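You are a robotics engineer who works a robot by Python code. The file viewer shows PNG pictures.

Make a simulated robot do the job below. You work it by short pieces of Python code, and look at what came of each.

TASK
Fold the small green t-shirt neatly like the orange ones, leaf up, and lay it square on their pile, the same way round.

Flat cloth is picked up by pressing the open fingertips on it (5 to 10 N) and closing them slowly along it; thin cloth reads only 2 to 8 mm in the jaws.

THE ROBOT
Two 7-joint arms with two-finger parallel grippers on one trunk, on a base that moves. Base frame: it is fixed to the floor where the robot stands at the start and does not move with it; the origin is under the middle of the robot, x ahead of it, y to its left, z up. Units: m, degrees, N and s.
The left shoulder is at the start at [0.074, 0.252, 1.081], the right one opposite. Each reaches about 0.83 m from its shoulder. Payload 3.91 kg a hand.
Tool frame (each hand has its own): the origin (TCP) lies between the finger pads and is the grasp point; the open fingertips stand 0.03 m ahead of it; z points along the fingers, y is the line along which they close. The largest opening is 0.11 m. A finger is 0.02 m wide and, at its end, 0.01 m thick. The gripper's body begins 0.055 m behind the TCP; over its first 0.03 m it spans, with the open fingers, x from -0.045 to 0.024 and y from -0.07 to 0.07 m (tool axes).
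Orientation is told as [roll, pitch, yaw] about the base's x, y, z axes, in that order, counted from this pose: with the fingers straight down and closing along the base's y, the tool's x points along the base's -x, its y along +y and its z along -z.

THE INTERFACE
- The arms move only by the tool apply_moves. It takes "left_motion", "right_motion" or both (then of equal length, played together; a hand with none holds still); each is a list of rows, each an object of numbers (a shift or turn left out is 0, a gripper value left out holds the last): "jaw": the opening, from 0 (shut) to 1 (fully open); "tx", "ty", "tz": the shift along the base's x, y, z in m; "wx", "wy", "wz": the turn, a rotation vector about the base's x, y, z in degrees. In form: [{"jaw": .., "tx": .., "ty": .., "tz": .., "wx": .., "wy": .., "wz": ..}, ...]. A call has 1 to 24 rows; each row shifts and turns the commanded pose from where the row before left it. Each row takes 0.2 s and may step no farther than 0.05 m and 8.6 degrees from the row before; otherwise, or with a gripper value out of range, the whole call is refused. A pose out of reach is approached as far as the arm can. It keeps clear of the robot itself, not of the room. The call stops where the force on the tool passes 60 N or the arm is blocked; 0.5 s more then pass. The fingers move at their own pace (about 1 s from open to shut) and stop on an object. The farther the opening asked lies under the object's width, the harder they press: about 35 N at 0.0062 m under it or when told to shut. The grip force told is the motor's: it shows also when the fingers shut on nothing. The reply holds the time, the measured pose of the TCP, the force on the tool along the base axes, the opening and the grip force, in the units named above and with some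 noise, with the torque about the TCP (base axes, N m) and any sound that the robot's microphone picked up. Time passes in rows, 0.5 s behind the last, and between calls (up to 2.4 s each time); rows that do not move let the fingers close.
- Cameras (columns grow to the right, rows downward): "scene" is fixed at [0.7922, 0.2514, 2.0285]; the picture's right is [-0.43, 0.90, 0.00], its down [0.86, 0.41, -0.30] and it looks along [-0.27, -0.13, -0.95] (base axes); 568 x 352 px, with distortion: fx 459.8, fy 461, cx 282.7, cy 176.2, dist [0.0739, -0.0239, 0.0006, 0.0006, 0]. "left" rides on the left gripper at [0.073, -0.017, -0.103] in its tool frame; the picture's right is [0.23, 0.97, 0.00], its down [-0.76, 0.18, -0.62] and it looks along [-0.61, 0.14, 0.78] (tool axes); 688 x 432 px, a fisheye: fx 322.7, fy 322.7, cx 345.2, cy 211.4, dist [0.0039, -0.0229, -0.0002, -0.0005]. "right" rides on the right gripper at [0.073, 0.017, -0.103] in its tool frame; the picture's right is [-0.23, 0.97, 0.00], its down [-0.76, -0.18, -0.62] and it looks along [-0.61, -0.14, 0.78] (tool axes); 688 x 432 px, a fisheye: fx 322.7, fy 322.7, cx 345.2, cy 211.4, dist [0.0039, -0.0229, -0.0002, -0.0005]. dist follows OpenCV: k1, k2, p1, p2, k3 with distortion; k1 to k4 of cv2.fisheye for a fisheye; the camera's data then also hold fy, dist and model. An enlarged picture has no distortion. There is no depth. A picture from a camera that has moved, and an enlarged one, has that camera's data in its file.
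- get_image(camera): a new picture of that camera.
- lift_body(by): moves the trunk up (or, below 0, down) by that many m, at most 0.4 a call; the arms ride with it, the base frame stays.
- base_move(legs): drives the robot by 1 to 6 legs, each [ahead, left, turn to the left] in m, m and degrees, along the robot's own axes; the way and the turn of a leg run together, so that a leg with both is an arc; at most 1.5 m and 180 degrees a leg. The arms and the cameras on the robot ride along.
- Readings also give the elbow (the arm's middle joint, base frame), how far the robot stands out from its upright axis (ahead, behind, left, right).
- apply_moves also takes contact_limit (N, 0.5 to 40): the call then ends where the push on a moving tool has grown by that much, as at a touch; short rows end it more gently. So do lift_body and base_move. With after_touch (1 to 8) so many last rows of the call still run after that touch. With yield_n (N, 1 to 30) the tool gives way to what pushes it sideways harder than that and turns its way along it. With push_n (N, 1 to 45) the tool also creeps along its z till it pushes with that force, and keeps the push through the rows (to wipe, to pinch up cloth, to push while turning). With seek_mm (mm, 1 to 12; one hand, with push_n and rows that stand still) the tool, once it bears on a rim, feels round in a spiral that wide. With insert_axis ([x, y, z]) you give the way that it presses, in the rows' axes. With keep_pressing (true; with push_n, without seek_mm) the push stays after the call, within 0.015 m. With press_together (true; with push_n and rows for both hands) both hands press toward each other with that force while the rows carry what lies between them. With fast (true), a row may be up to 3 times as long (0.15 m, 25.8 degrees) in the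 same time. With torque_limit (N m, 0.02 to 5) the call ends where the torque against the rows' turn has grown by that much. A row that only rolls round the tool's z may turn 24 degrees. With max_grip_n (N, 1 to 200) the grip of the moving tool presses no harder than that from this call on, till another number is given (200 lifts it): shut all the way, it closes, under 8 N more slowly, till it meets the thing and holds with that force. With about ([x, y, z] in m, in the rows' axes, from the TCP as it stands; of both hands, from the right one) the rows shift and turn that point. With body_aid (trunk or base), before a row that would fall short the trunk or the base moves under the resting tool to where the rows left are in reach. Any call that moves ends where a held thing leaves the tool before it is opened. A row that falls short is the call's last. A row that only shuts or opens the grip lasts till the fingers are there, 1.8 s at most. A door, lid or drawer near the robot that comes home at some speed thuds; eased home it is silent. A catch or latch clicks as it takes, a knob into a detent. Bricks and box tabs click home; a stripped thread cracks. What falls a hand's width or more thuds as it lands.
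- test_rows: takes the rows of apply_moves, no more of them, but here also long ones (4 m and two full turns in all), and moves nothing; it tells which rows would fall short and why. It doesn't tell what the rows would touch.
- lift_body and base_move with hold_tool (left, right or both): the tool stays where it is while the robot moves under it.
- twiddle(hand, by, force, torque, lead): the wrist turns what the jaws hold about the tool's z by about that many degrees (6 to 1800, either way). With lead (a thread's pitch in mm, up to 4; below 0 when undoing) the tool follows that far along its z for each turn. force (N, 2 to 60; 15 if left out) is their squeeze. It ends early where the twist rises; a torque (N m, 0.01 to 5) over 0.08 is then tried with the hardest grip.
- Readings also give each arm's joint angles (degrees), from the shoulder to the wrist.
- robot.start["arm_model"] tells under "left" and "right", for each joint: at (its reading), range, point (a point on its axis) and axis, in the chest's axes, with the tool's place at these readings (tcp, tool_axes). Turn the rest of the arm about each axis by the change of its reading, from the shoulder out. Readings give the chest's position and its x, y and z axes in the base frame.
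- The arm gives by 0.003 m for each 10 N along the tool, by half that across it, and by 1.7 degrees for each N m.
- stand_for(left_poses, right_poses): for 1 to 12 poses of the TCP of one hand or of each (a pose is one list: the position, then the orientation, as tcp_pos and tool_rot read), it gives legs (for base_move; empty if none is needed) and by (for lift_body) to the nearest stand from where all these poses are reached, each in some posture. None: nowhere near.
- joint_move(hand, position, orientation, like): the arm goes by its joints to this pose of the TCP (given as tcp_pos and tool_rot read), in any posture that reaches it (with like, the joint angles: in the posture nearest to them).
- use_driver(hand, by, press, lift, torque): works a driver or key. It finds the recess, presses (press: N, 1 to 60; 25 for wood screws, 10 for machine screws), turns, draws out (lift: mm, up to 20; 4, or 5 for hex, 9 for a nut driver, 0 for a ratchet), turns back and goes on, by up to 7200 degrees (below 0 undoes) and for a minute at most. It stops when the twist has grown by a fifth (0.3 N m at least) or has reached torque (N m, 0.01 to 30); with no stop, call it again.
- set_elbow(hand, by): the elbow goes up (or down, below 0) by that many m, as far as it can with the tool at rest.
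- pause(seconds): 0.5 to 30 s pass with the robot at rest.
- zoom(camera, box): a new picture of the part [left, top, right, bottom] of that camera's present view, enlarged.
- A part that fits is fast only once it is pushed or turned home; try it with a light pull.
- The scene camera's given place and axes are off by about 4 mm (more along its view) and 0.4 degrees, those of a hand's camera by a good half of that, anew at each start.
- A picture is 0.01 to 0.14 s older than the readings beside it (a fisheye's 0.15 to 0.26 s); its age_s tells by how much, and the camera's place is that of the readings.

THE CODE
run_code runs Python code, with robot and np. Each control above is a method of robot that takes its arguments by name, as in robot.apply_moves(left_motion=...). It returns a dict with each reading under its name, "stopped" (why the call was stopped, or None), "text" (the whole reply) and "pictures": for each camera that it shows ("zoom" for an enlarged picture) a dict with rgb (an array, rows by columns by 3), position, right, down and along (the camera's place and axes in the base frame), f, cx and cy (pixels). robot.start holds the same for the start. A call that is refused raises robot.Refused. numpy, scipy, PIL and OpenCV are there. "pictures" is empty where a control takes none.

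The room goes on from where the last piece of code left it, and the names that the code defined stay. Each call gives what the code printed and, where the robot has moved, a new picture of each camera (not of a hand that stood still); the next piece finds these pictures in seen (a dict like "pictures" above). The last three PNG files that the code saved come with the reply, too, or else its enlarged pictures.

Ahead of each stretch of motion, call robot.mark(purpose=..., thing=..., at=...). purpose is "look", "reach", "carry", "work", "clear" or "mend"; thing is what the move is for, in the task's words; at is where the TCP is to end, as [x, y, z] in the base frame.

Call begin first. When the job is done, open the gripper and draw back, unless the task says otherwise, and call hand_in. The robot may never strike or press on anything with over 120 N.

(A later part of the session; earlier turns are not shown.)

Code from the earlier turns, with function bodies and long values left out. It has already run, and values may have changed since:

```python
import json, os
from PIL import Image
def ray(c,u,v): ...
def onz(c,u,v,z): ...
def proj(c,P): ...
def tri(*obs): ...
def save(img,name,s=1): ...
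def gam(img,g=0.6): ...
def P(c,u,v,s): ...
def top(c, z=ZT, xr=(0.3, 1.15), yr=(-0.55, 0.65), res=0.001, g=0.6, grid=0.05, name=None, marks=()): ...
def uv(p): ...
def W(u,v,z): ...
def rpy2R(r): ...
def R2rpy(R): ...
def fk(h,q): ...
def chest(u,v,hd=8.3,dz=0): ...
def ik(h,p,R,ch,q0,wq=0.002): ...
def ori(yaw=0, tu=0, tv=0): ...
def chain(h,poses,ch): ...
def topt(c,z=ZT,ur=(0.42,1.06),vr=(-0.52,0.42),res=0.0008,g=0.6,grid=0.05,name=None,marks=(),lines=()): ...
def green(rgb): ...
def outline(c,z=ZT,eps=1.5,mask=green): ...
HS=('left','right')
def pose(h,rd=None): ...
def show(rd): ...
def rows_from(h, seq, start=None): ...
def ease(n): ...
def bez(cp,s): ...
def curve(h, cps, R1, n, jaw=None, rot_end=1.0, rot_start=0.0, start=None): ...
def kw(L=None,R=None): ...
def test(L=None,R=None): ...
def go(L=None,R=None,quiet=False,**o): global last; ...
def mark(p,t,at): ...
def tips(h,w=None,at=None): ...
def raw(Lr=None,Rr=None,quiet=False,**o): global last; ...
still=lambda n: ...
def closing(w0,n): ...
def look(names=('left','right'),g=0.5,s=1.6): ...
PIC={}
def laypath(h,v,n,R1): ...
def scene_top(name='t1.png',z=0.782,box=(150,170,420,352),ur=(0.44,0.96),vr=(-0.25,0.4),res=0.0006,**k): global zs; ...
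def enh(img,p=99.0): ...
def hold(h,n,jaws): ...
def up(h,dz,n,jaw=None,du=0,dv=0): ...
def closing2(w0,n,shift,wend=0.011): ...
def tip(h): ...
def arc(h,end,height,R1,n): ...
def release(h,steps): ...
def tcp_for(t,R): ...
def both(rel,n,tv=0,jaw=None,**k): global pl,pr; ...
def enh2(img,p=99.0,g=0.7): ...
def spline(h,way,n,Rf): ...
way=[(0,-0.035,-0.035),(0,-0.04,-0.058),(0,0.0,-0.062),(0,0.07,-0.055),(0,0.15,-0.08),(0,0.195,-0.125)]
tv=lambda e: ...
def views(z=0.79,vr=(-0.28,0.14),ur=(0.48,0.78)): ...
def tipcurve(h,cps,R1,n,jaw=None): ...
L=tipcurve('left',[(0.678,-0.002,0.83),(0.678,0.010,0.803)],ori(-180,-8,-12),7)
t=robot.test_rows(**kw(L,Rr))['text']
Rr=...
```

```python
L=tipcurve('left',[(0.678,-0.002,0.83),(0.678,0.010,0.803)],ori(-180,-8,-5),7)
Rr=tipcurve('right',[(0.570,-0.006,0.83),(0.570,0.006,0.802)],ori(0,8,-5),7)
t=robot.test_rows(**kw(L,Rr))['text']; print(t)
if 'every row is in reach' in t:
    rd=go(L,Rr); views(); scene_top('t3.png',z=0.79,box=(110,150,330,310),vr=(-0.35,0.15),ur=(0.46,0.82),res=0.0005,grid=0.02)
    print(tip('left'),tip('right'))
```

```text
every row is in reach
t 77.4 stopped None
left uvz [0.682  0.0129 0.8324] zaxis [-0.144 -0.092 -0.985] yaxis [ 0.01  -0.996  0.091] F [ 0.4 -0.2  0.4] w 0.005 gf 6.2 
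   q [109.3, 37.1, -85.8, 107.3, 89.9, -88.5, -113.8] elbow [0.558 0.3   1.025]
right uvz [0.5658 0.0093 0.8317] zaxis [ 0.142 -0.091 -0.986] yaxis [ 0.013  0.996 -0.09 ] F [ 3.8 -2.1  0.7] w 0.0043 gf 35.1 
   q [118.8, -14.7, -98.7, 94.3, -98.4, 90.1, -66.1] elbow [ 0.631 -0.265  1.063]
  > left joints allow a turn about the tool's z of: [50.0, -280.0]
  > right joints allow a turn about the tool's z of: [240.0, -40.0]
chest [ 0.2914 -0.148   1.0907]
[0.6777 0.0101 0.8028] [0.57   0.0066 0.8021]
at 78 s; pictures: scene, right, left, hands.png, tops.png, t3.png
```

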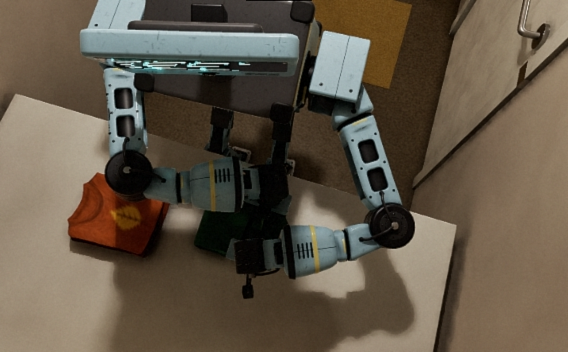

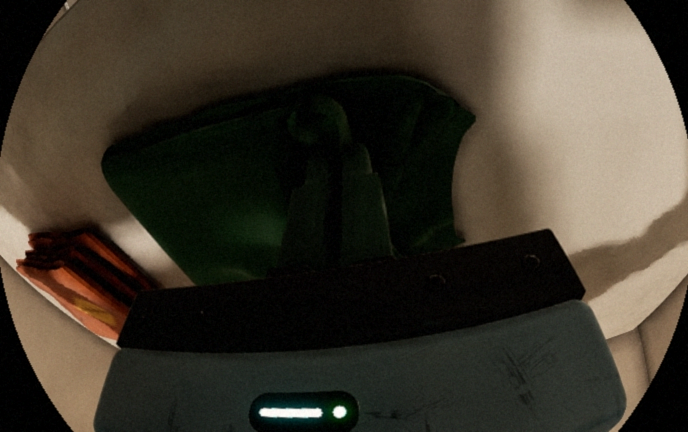

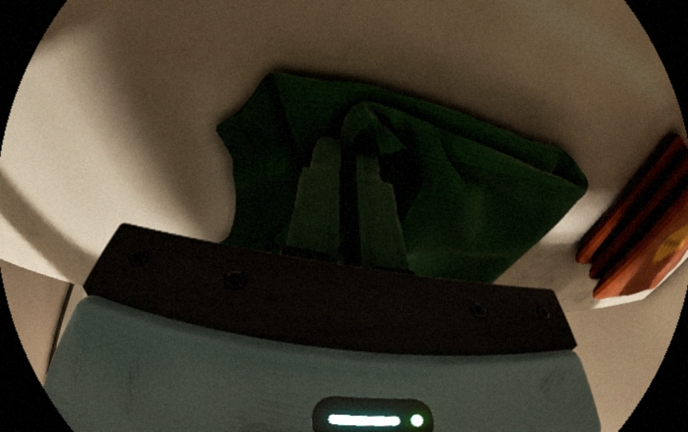

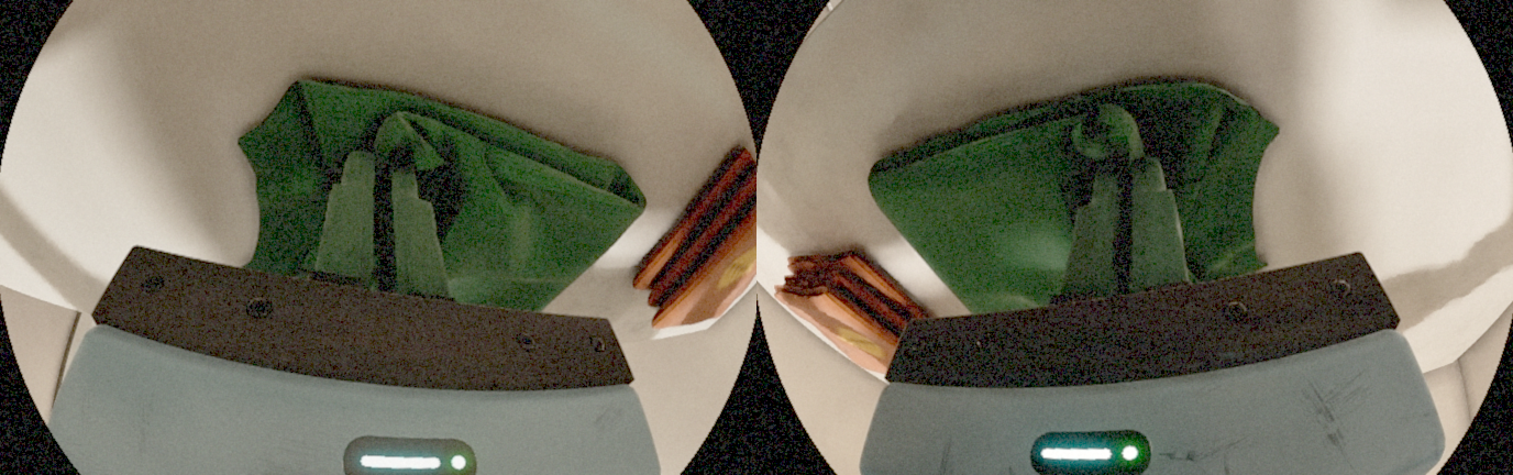

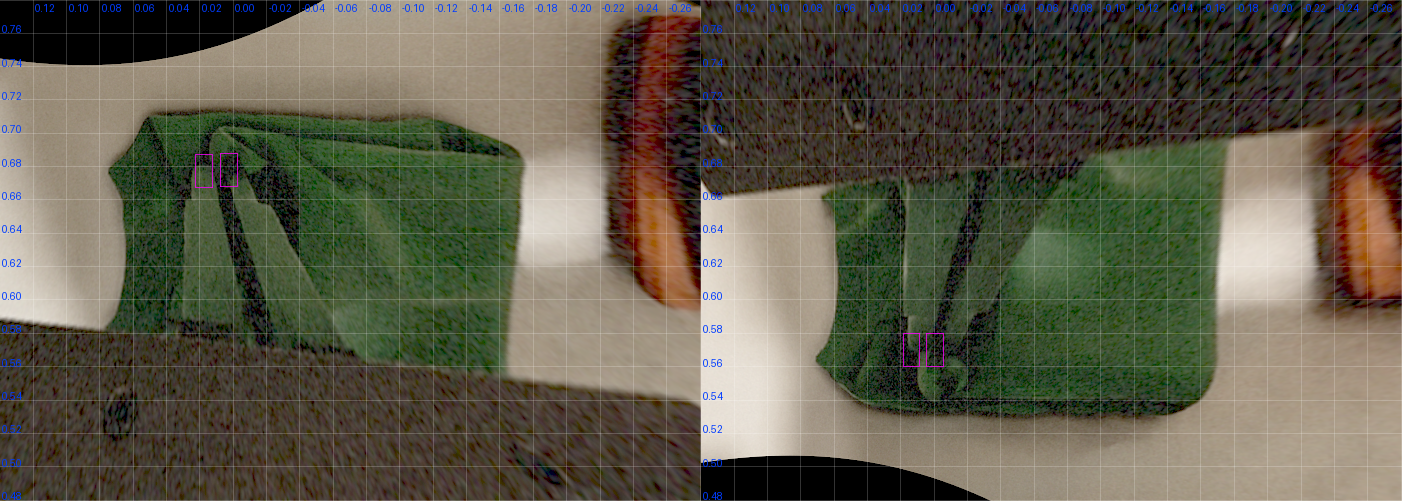

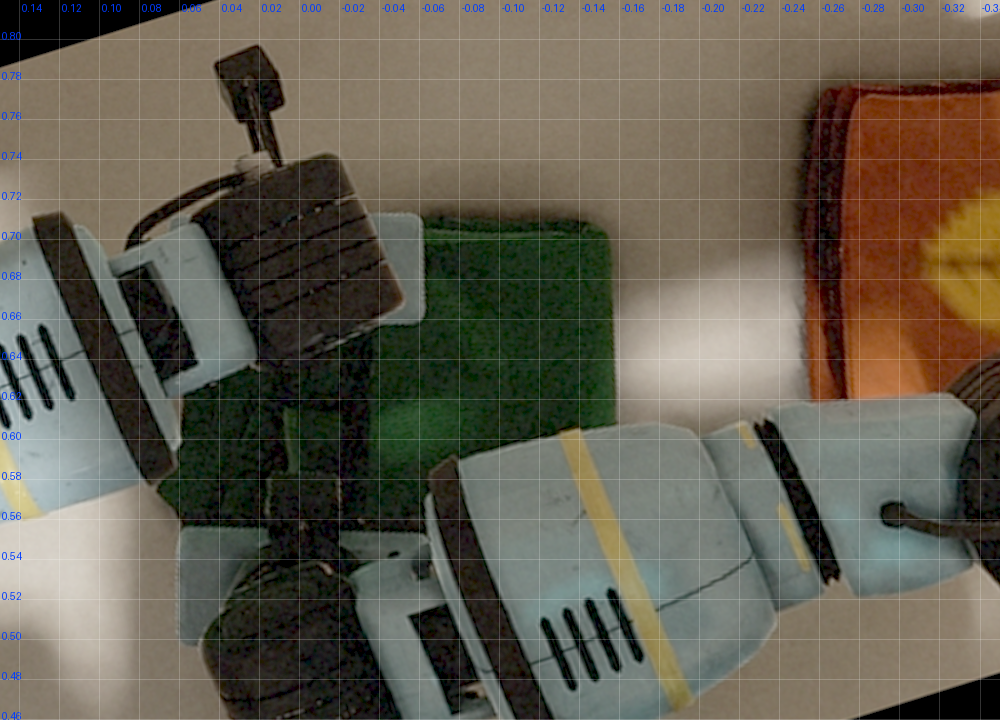

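```python
def rel_tip(h,steps,yaw,tu):
    t0=tip(h); out=[]
    for dv,dz,tv_,w in steps:
        R=ori(yaw,tu,tv_); out.append((W(*tcp_for(t0+np.array([0,dv,dz]),R)),R,w/0.11))
    return out
steps=[(0.003,0.001,-5,0.016),(0.010,0.002,-3,0.028),(0.019,0.003,0,0.034),(0.028,0.003,3,0.036),(0.037,0.003,6,0.036),(0.045,0.004,9,0.036),(0.051,0.009,11,0.036),(0.051,0.020,11,0.036),(0.044,0.032,8,0.036)]
L=rel_tip('left',steps,-180,-8); Rr=rel_tip('right',steps,0,8)
t=robot.test_rows(**kw(L,Rr))['text']; print(t)
if 'every row is in reach' in t:
    rd=go(L,Rr); views(vr=(-0.2,0.12)); scene_top('t3.png',z=0.79,box=(110,150,330,310),vr=(-0.35,0.15),ur=(0.46,0.82),res=0.0005,grid=0.02)
    print(tip('left'),tip('right'))
```

```text
every row is in reach
t 79.8 stopped None
left uvz [0.6822 0.0505 0.8651] zaxis [-0.136  0.14  -0.981] yaxis [-0.01 -0.99 -0.14] F [ 0.6  0.3 -0.2] w 0.037 gf 0.1 
   q [115.2, 36.5, -87.6, 108.1, 89.3, -100.8, -111.9] elbow [0.564 0.297 1.052]
right uvz [0.5657 0.0468 0.8638] zaxis [ 0.135  0.145 -0.98 ] yaxis [-0.015  0.989  0.145] F [ 3.7 -1.2 -0.3] w 0.0366 gf 0.1 
   q [119.0, -12.9, -93.7, 96.8, -103.0, 82.5, -65.7] elbow [ 0.635 -0.275  1.067]
  > left joints allow a turn about the tool's z of: [60.0, -280.0]
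  > right joints allow a turn about the tool's z of: [250.0, -100.0]
chest [ 0.2915 -0.1479  1.0907]
[0.6782 0.0547 0.8357] [0.5697 0.0512 0.8344]
at 80 s; pictures: scene, right, left, hands.png, tops.png, t3.png
```

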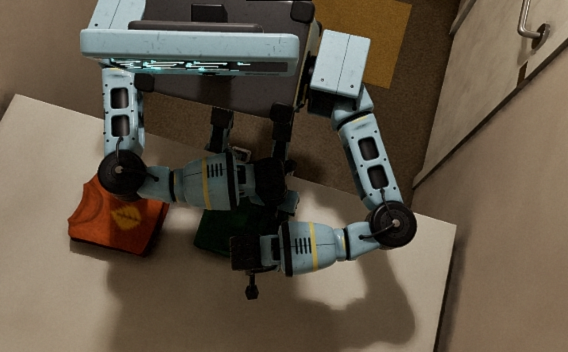

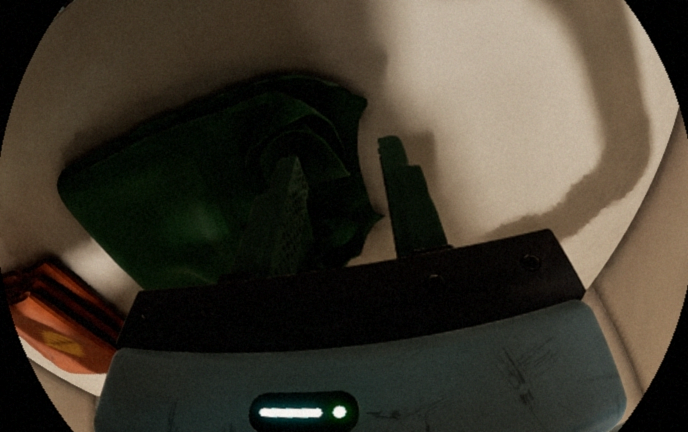

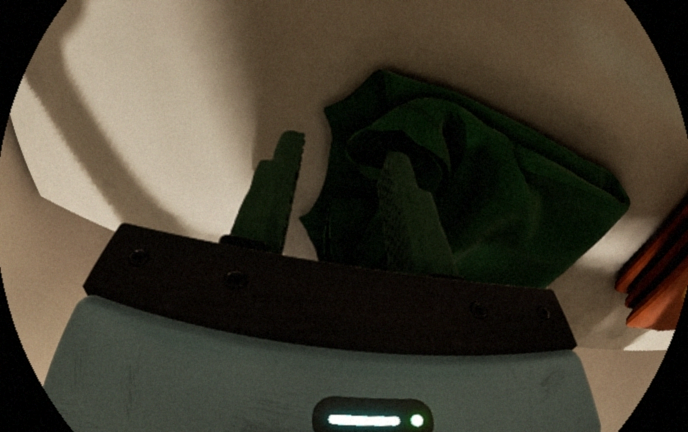

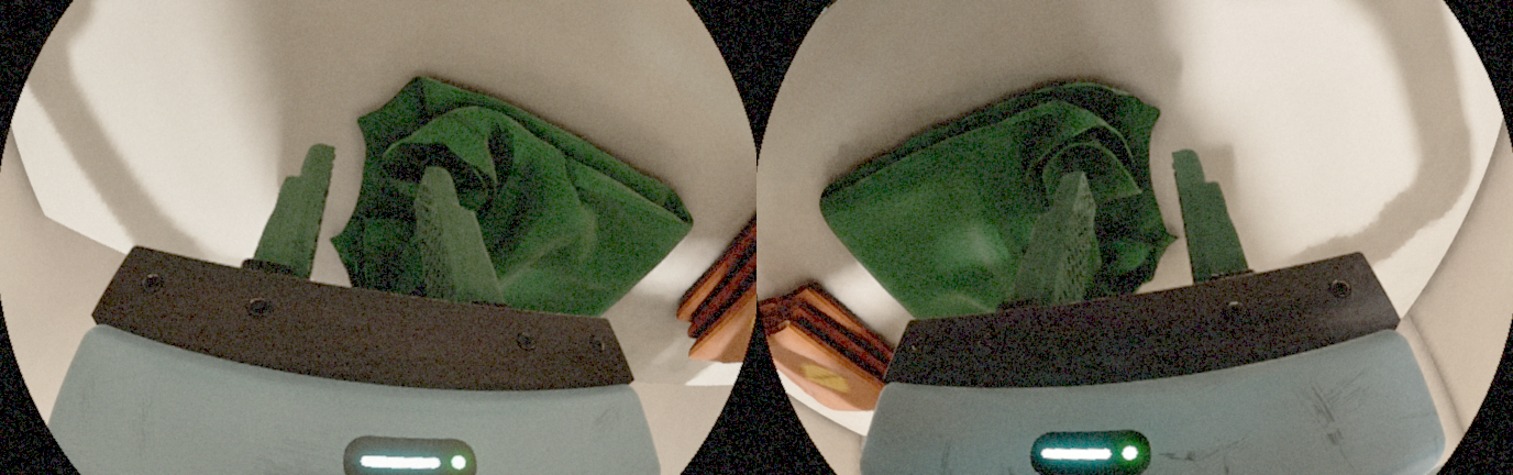

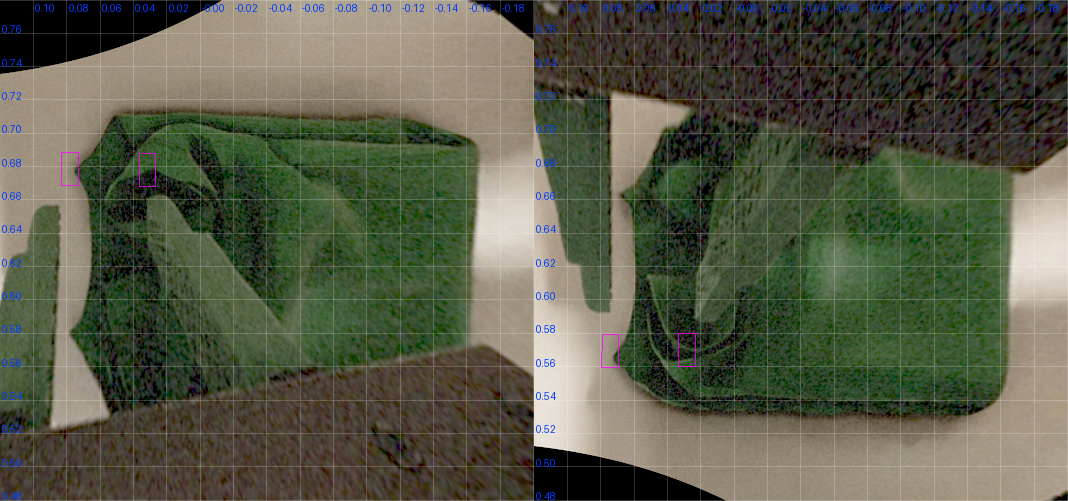

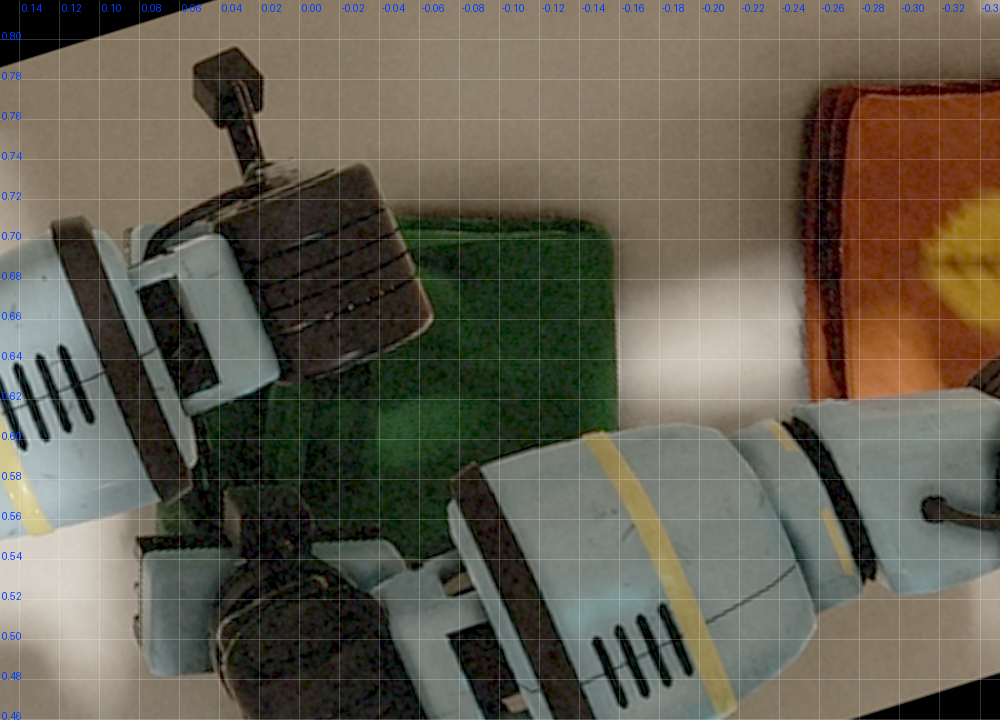

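```python
def zavg(cam,box,n=6):
    ims=[robot.zoom(camera=cam,box=list(box))['pictures']['zoom'] for _ in range(n)]
    c=dict(ims[0]); c['f32']=np.mean([i['rgb'].astype(float) for i in ims],0); c['rgb']=np.round(c['f32']).astype(np.uint8); return c
def enh3(c,p=98.5,g=0.75):
    x=c['f32']; m=green(c['rgb']); top_=np.percentile(x[...,1][m],p)*1.15
    return (255*np.clip(x/top_,0,1)**g).astype(np.uint8)
a=zavg('left',(290,55,560,290)); b=zavg('right',(170,55,420,290)); c=zavg('scene',(190,185,290,270))
save(enh3(a),'a.png',1.5);save(enh3(b),'b.png',1.5);save(enh3(c),'c.png',1.8)
```

```text
at 80 s; pictures: a.png, b.png, c.png
```

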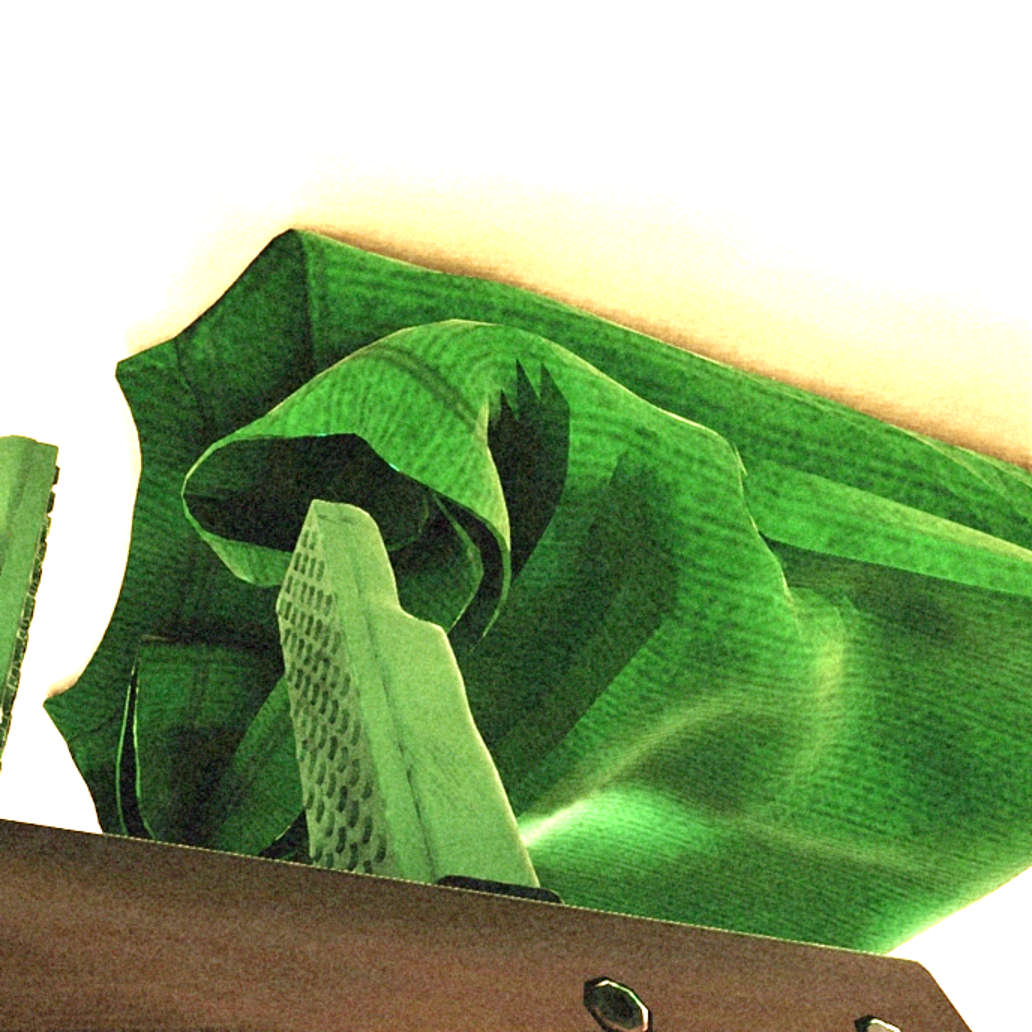

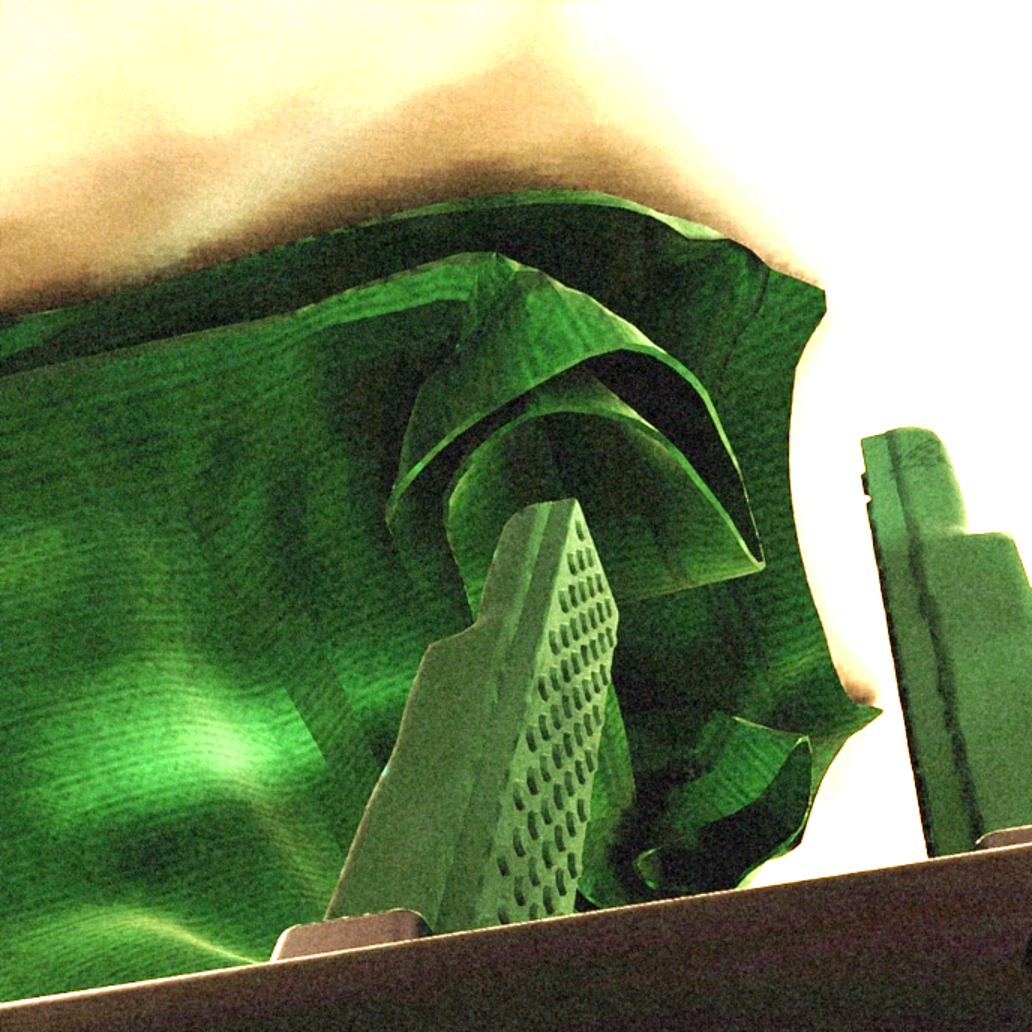

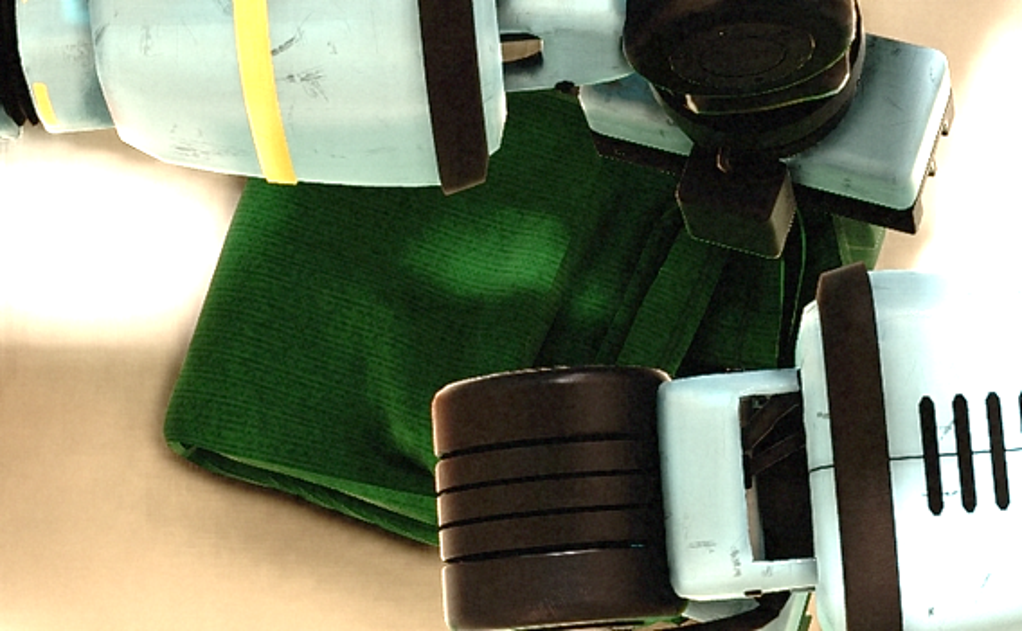

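```python
for n,px in {'tail1':(632,300),'tail1b':(680,190),'tail2':(655,295),'outer':(708,300),'flap edge':(785,300),'shade':(560,280)}.items():
    print(n,[uv(onz(*P(c,*px,1.8),z)) for z in (0.80,0.815)])
for n,o in {'near flap corner':[P(a,140,642,1.5),P(b,765,568,1.5)],'far flap corner':[P(a,250,582,1.5),P(b,718,712,1.5)],'neck near':[P(a,43,705,1.5),P(b,825,290,1.5)],'neck far':[P(a,117,365,1.5),P(b,882,710,1.5)]}.items():
    p,e=tri(*o); print(n,uv(p),e)
for n,px in {'tail far':(508,560),'tail far2':(485,635),'corner':(190,480),'shoulder far':(292,230)}.items(): print('L',n,[uv(onz(*P(a,*px,1.5),z)) for z in (0.79,0.805,0.82)])
for n,px in {'tail near':(388,520),'tail near2':(450,500),'top':(620,350),'shoulder near':(735,240)}.items(): print('R',n,[uv(onz(*P(b,*px,1.5),z)) for z in (0.79,0.805,0.82)])
```

```text
tail1 [array([ 0.608 , -0.0073,  0.8   ]), array([ 0.6106, -0.0056,  0.815 ])]
tail1b [array([ 0.564 , -0.0034,  0.8   ]), array([ 0.5672, -0.0017,  0.815 ])]
tail2 [array([0.6038, 0.0001, 0.8   ]), array([0.6064, 0.0017, 0.815 ])]
outer [array([0.5998, 0.019 , 0.8   ]), array([0.6025, 0.0204, 0.815 ])]
flap edge [array([0.5914, 0.0456, 0.8   ]), array([0.5942, 0.0467, 0.815 ])]
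shade [array([ 0.6089, -0.0346,  0.8   ]), array([ 0.6115, -0.0325,  0.815 ])]
near flap corner [0.6131 0.0553 0.7934] [0.0027, 0.0027]
far flap corner [0.6426 0.0372 0.7977] [0.0016, 0.0016]
neck near [0.569  0.0772 0.7813] [0.0026, 0.0026]
neck far [0.6736 0.0738 0.7819] [0.0029, 0.0029]
L tail far [array([ 0.6605, -0.0106,  0.79  ]), array([ 0.6702, -0.0048,  0.805 ]), array([0.6799, 0.0009, 0.82  ])]
L tail far2 [array([ 0.6404, -0.0149,  0.79  ]), array([ 0.6519, -0.0088,  0.805 ]), array([ 0.6634, -0.0026,  0.82  ])]
L corner [array([0.6577, 0.0567, 0.79  ]), array([0.6677, 0.0565, 0.805 ]), array([0.6776, 0.0562, 0.82  ])]
L shoulder far [array([0.7103, 0.0511, 0.79  ]), array([0.7156, 0.0514, 0.805 ]), array([0.7208, 0.0517, 0.82  ])]
R tail near [array([ 0.5824, -0.0083,  0.79  ]), array([ 0.5731, -0.0032,  0.805 ]), array([0.5638, 0.0019, 0.82  ])]
R tail near2 [array([0.582 , 0.0031, 0.79  ]), array([0.5727, 0.0072, 0.805 ]), array([0.5635, 0.0113, 0.82  ])]
R top [array([0.5643, 0.0392, 0.79  ]), array([0.5566, 0.04  , 0.805 ]), array([0.549 , 0.0409, 0.82  ])]
R shoulder near [array([0.5524, 0.0611, 0.79  ]), array([0.5458, 0.06  , 0.805 ]), array([0.5392, 0.0589, 0.82  ])]
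at 80 s; pictures: none, as the robot has not moved
```

```python
mark('mend','green t-shirt, rolled hem edge',(0.668,0.05,0.835))
path=[(0.035,0.839,8,0.024),(0.008,0.839,8,0.012),(-0.018,0.834,8,0.008),(-0.032,0.820,8,0.008),(-0.030,0.808,8,0.008),(-0.020,0.806,8,0.008),(-0.008,0.806,8,0.008),(0.004,0.806,8,0.008),(0.016,0.805,8,0.008),(0.028,0.804,9,0.008),(0.039,0.803,10,0.008),(0.048,0.805,11,0.008),(0.053,0.816,12,0.008),(0.048,0.835,10,0.008)]
def stroke(yaw,tu0,tu1,u0,u1):
    out=[]
    for i,(v_,z_,tv_,w) in enumerate(path):
        k=min(1,(i+1)/4); R=ori(yaw,tu0+(tu1-tu0)*k,tv_)
        out.append((W(*tcp_for((u0+(u1-u0)*k,v_,z_),R)),R,w/0.11))
    return out
L=stroke(-180,-8,-12,0.678,0.665); Rr=stroke(0,8,12,0.570,0.580)
t=robot.test_rows(**kw(L,Rr))['text']; print(t)
if 'every row is in reach' in t:
    rd=go(L,Rr)
    a=zavg('left',(290,55,560,290),1); b=zavg('right',(170,55,420,290),1); c=zavg('scene',(190,185,290,270),1)
    save(enh3(a),'a.png',1.3);save(enh3(b),'b.png',1.3);save(enh3(c),'c.png',1.6)
```

```text
every row is in reach
t 83.4 stopped None
left uvz [0.6713 0.0422 0.8633] zaxis [-0.207  0.175 -0.962] yaxis [-0.011 -0.984 -0.177] F [0.3 0.4 0. ] w 0.0083 gf 0.0 
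   q [117.6, 34.0, -91.4, 106.7, 93.8, -101.4, -110.0] elbow [0.573 0.284 1.061]
right uvz [0.5741 0.0423 0.8636] zaxis [ 0.208  0.171 -0.963] yaxis [-0.016  0.985  0.172] F [ 3.9 -1.5 -0.1] w 0.0076 gf 0.1 
   q [119.5, -11.8, -94.6, 99.4, -107.5, 82.4, -63.1] elbow [ 0.637 -0.28   1.069]
  > left joints allow a turn about the tool's z of: [60.0, -280.0]
  > right joints allow a turn about the tool's z of: [250.0, -100.0]
chest [ 0.2916 -0.1482  1.0905]
at 83 s; pictures: scene, right, left, a.png, b.png, c.png
```

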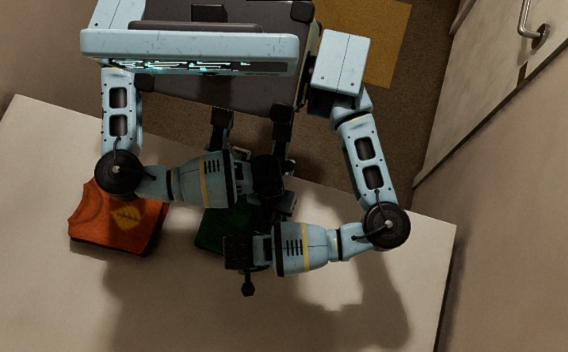

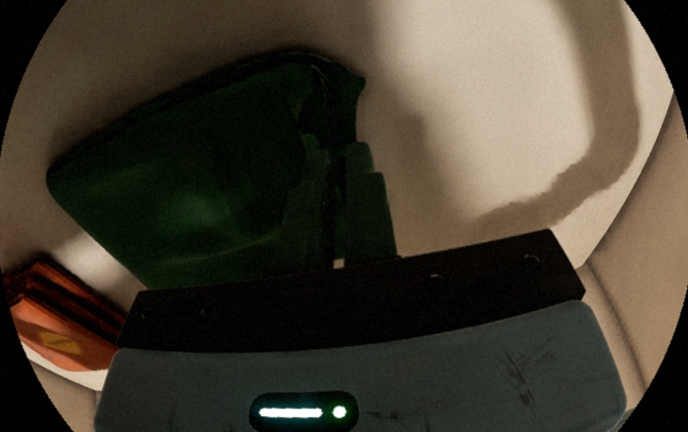

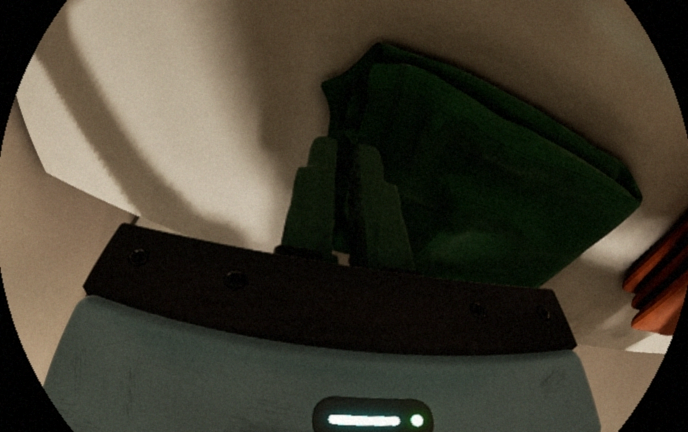

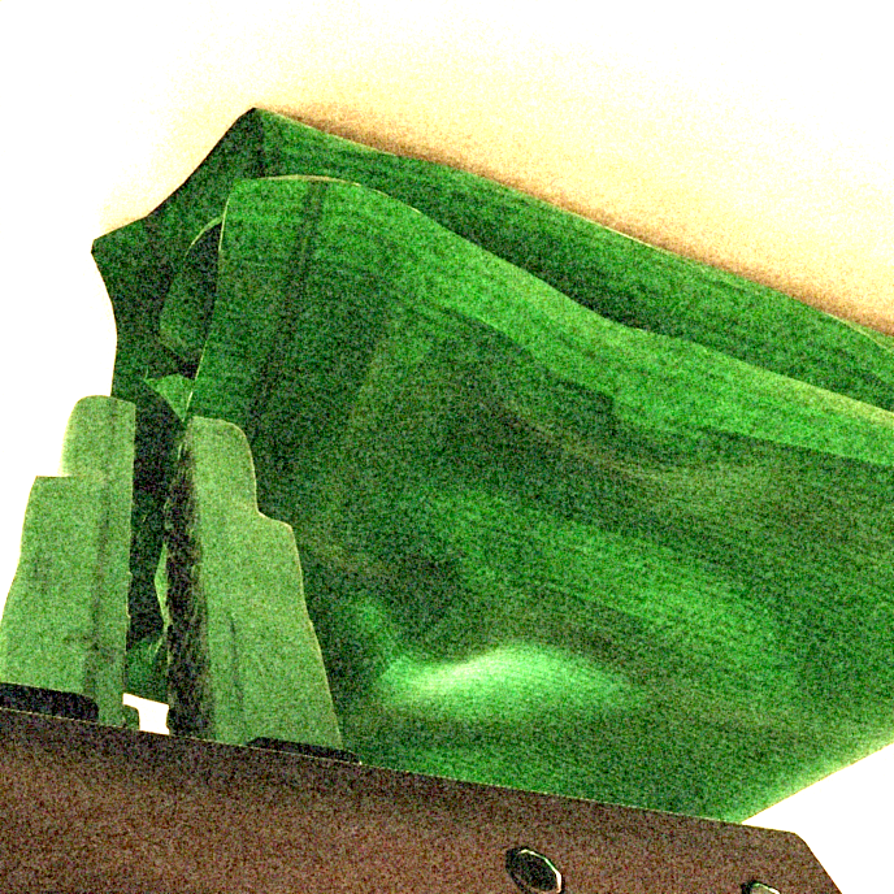

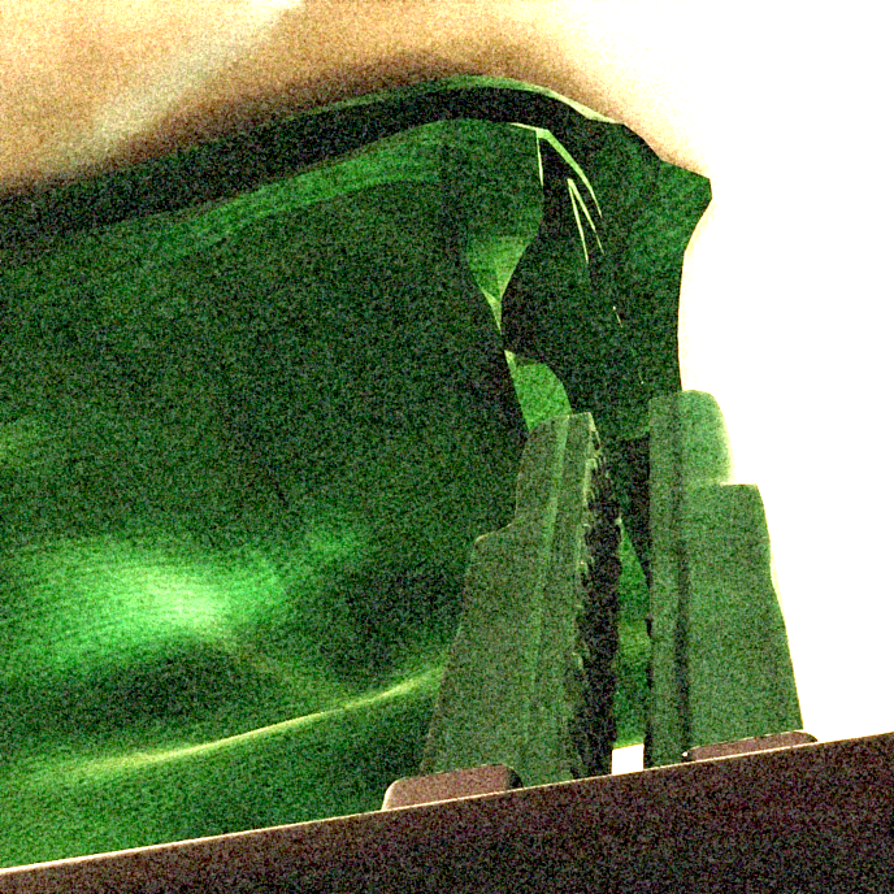

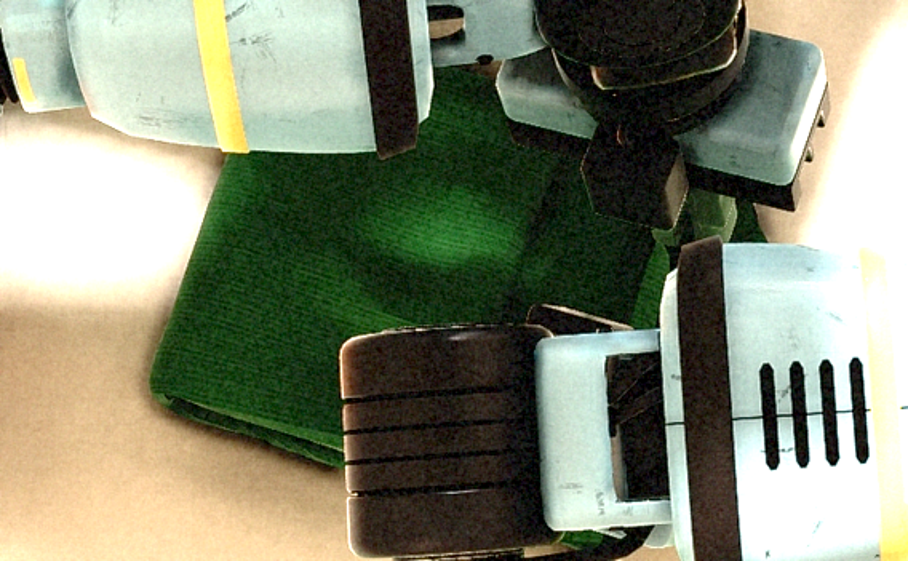

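```python
mark('reach','folded green t-shirt, its folded end',(0.68,-0.138,0.815))
L=tipcurve('left',[(0.672,-0.04,0.85),(0.678,-0.13,0.85),(0.678,-0.138,0.828)],ori(-180,-8,5),10,jaw=0.048/0.11)
Rr=tipcurve('right',[(0.575,-0.04,0.85),(0.570,-0.13,0.85),(0.570,-0.142,0.828)],ori(0,8,5),10,jaw=0.048/0.11)
t=robot.test_rows(**kw(L,Rr))['text']; print(t)
if 'every row is in reach' in t:
    rd=go(L,Rr)
    a=zavg('left',(30,20,330,260),1); b=zavg('right',(380,20,670,260),1)
    save(np.hstack([enh3(a),enh3(b)]),'a.png',1.1)
    views(z=0.797,vr=(-0.22,0.12)); os.remove('hands.png')
    scene_top('t3.png',z=0.795,box=(150,170,310,290),vr=(-0.25,0.12),ur=(0.48,0.78),res=0.0004,grid=0.02)
```

```text
every row is in reach
t 85.8 stopped None
left uvz [ 0.6827 -0.1408  0.8582] zaxis [-0.142  0.087 -0.986] yaxis [-0.011 -0.996 -0.086] F [ 0.3  0.3 -0.2] w 0.0482 gf 0.0 
   q [116.3, 7.3, -90.1, 90.3, 92.4, -95.8, -100.7] elbow [0.623 0.138 1.052]
right uvz [ 0.5656 -0.1443  0.8572] zaxis [ 0.139  0.085 -0.987] yaxis [-0.01   0.996  0.085] F [ 3.9 -1.5 -0.1] w 0.0475 gf 0.1 
   q [119.7, 16.9, -96.0, 130.8, -104.7, 85.5, -61.7] elbow [ 0.656 -0.445  1.068]
  > left joints allow a turn about the tool's z of: [70.0, -270.0]
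  > right joints allow a turn about the tool's z of: [240.0, -110.0]
chest [ 0.2917 -0.148   1.0901]
at 86 s; pictures: scene, right, left, a.png, tops.png, t3.png
```

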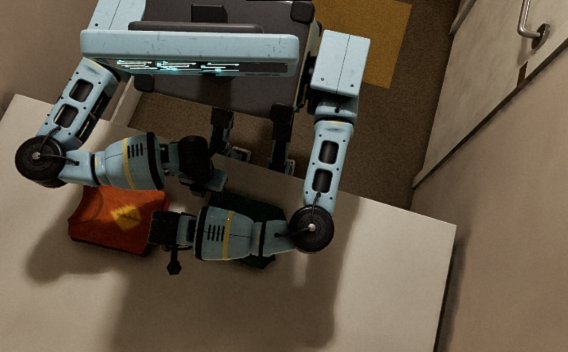

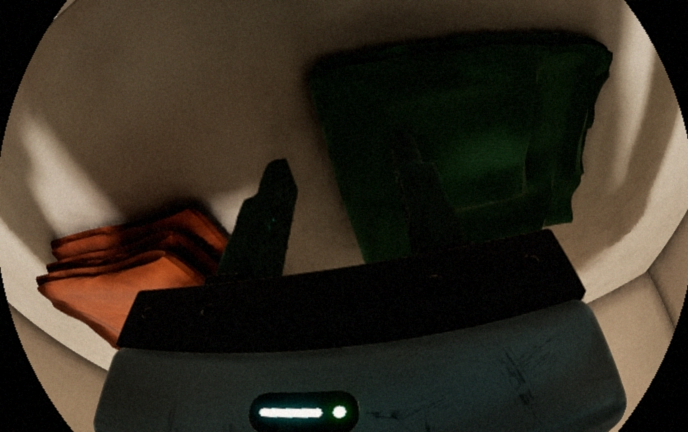

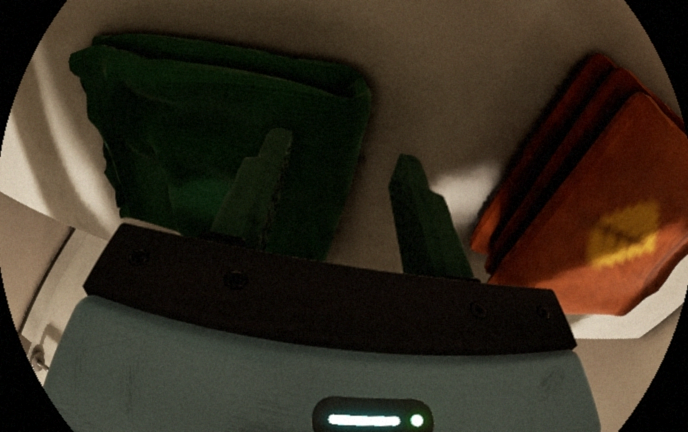

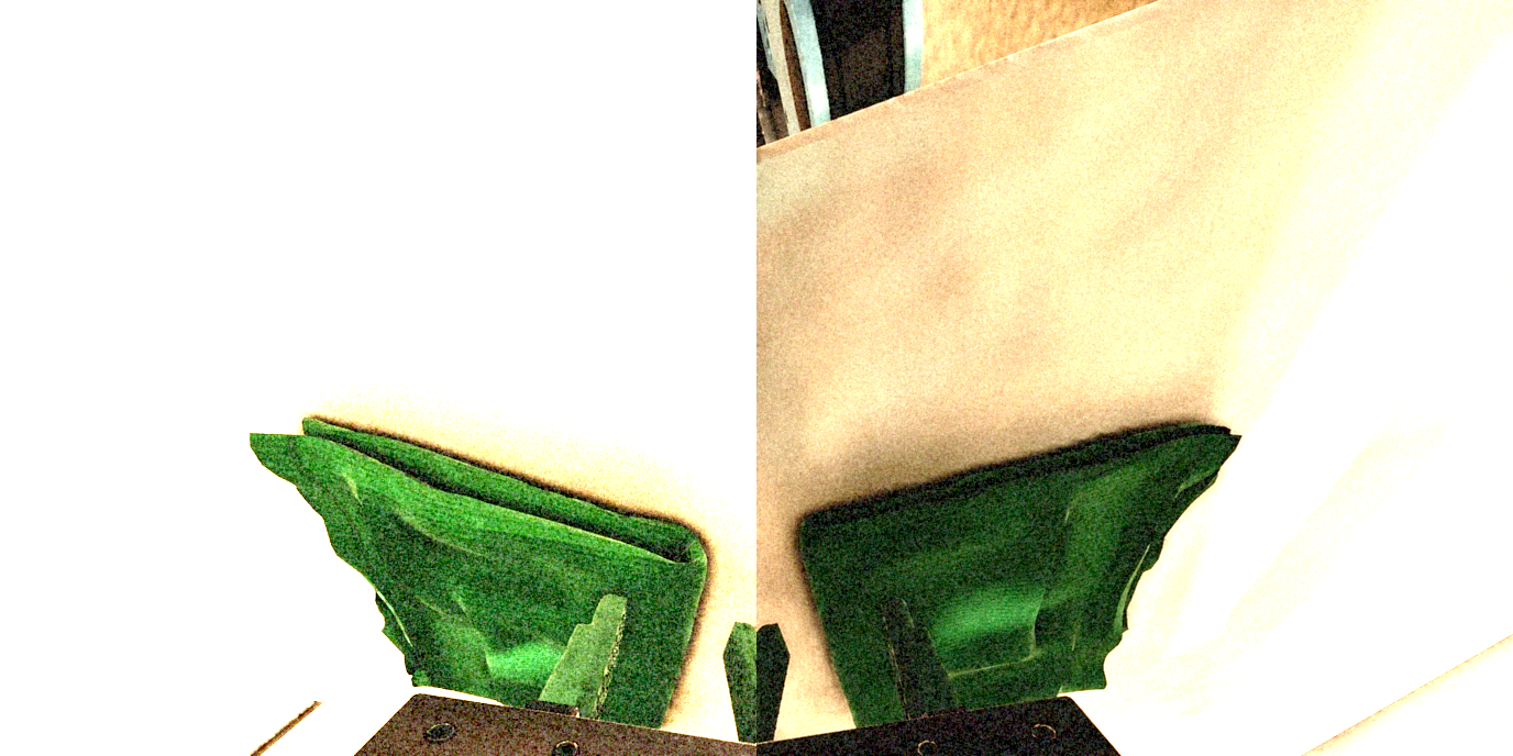

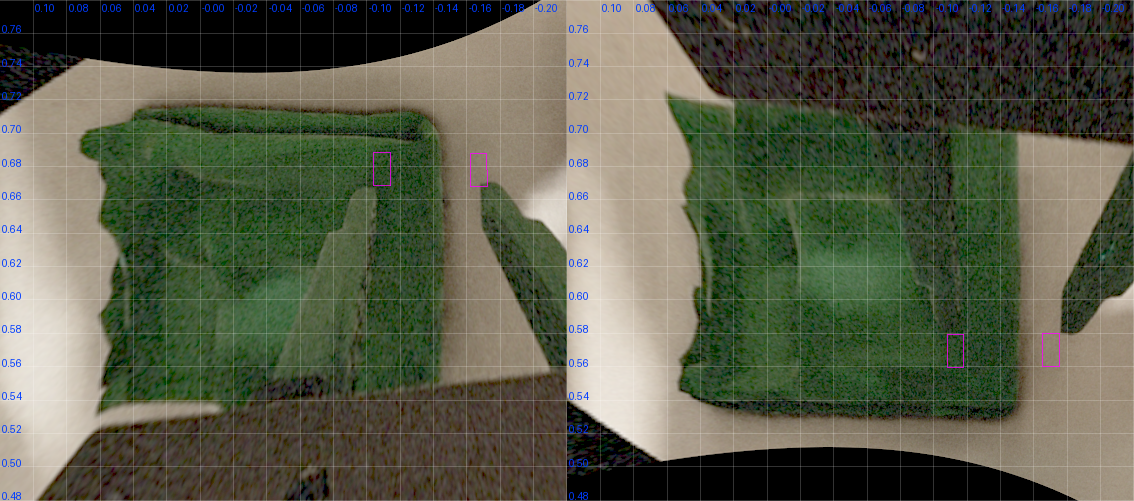

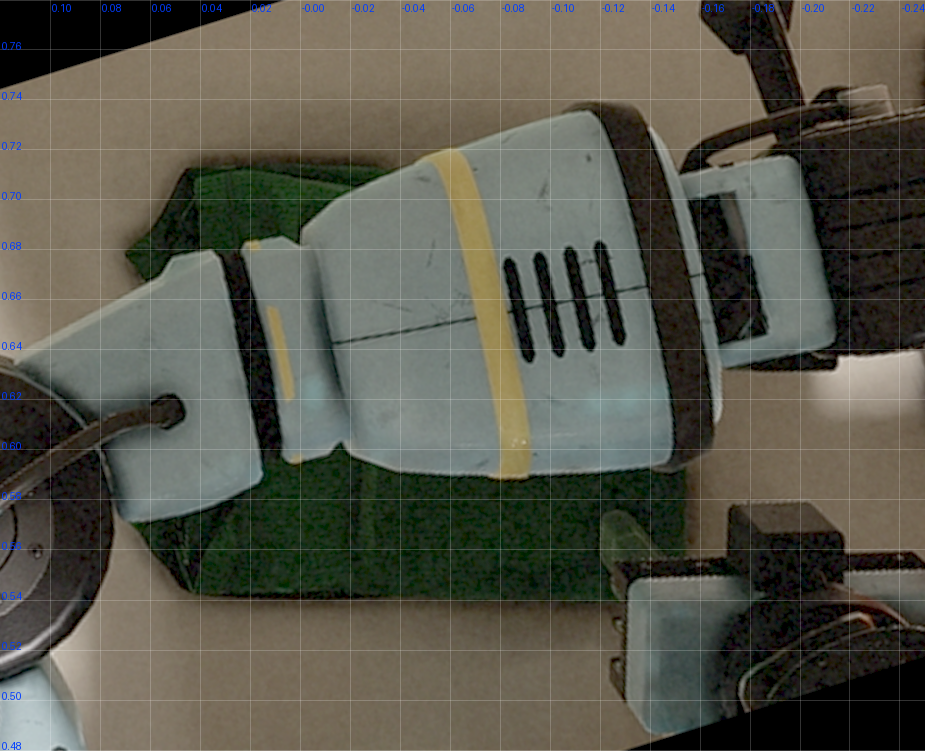

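```python
L=tipcurve('left',[(0.678,-0.131,0.812),(0.678,-0.131,0.791)],ori(-180,-8,5),6)
Rr=tipcurve('right',[(0.570,-0.136,0.812),(0.570,-0.136,0.791)],ori(0,8,5),6)
rd=go(L,Rr,quiet=True); print(rd['stopped'],rd['left_contact_force'],rd['right_contact_force'])
rd=raw(still(7),still(7),push_n=7)
print(tip('left'),tip('right'))
views(z=0.79,vr=(-0.22,0.12)); os.remove('tops.png')
```

```text
None [0.1, 0.3, 1.1] [3.7, -1.0, 0.2]
t 89.0 stopped None
left uvz [ 0.6815 -0.1334  0.8158] zaxis [-0.136  0.091 -0.987] yaxis [-0.006 -0.996 -0.092] F [0.8 0.7 6.2] w 0.0482 gf 0.4 
   q [112.5, 8.2, -92.7, 90.4, 88.0, -92.9, -101.1] elbow [0.62  0.144 1.028]
right uvz [ 0.5674 -0.1375  0.8134] zaxis [ 0.141  0.089 -0.986] yaxis [-0.002  0.996  0.09 ] F [ 2.7 -3.4  7.2] w 0.0475 gf 0.1 
   q [115.1, 15.7, -100.8, 128.0, -111.9, 83.1, -61.5] elbow [ 0.654 -0.439  1.04 ]
  > left joints allow a turn about the tool's z of: [70.0, -270.0]
  > right joints allow a turn about the tool's z of: [250.0, -120.0]
chest [ 0.291  -0.1481  1.0901]
[ 0.6774 -0.1306  0.7862] [ 0.5716 -0.1349  0.7838]
at 89 s; pictures: scene, right, left, hands.png
```

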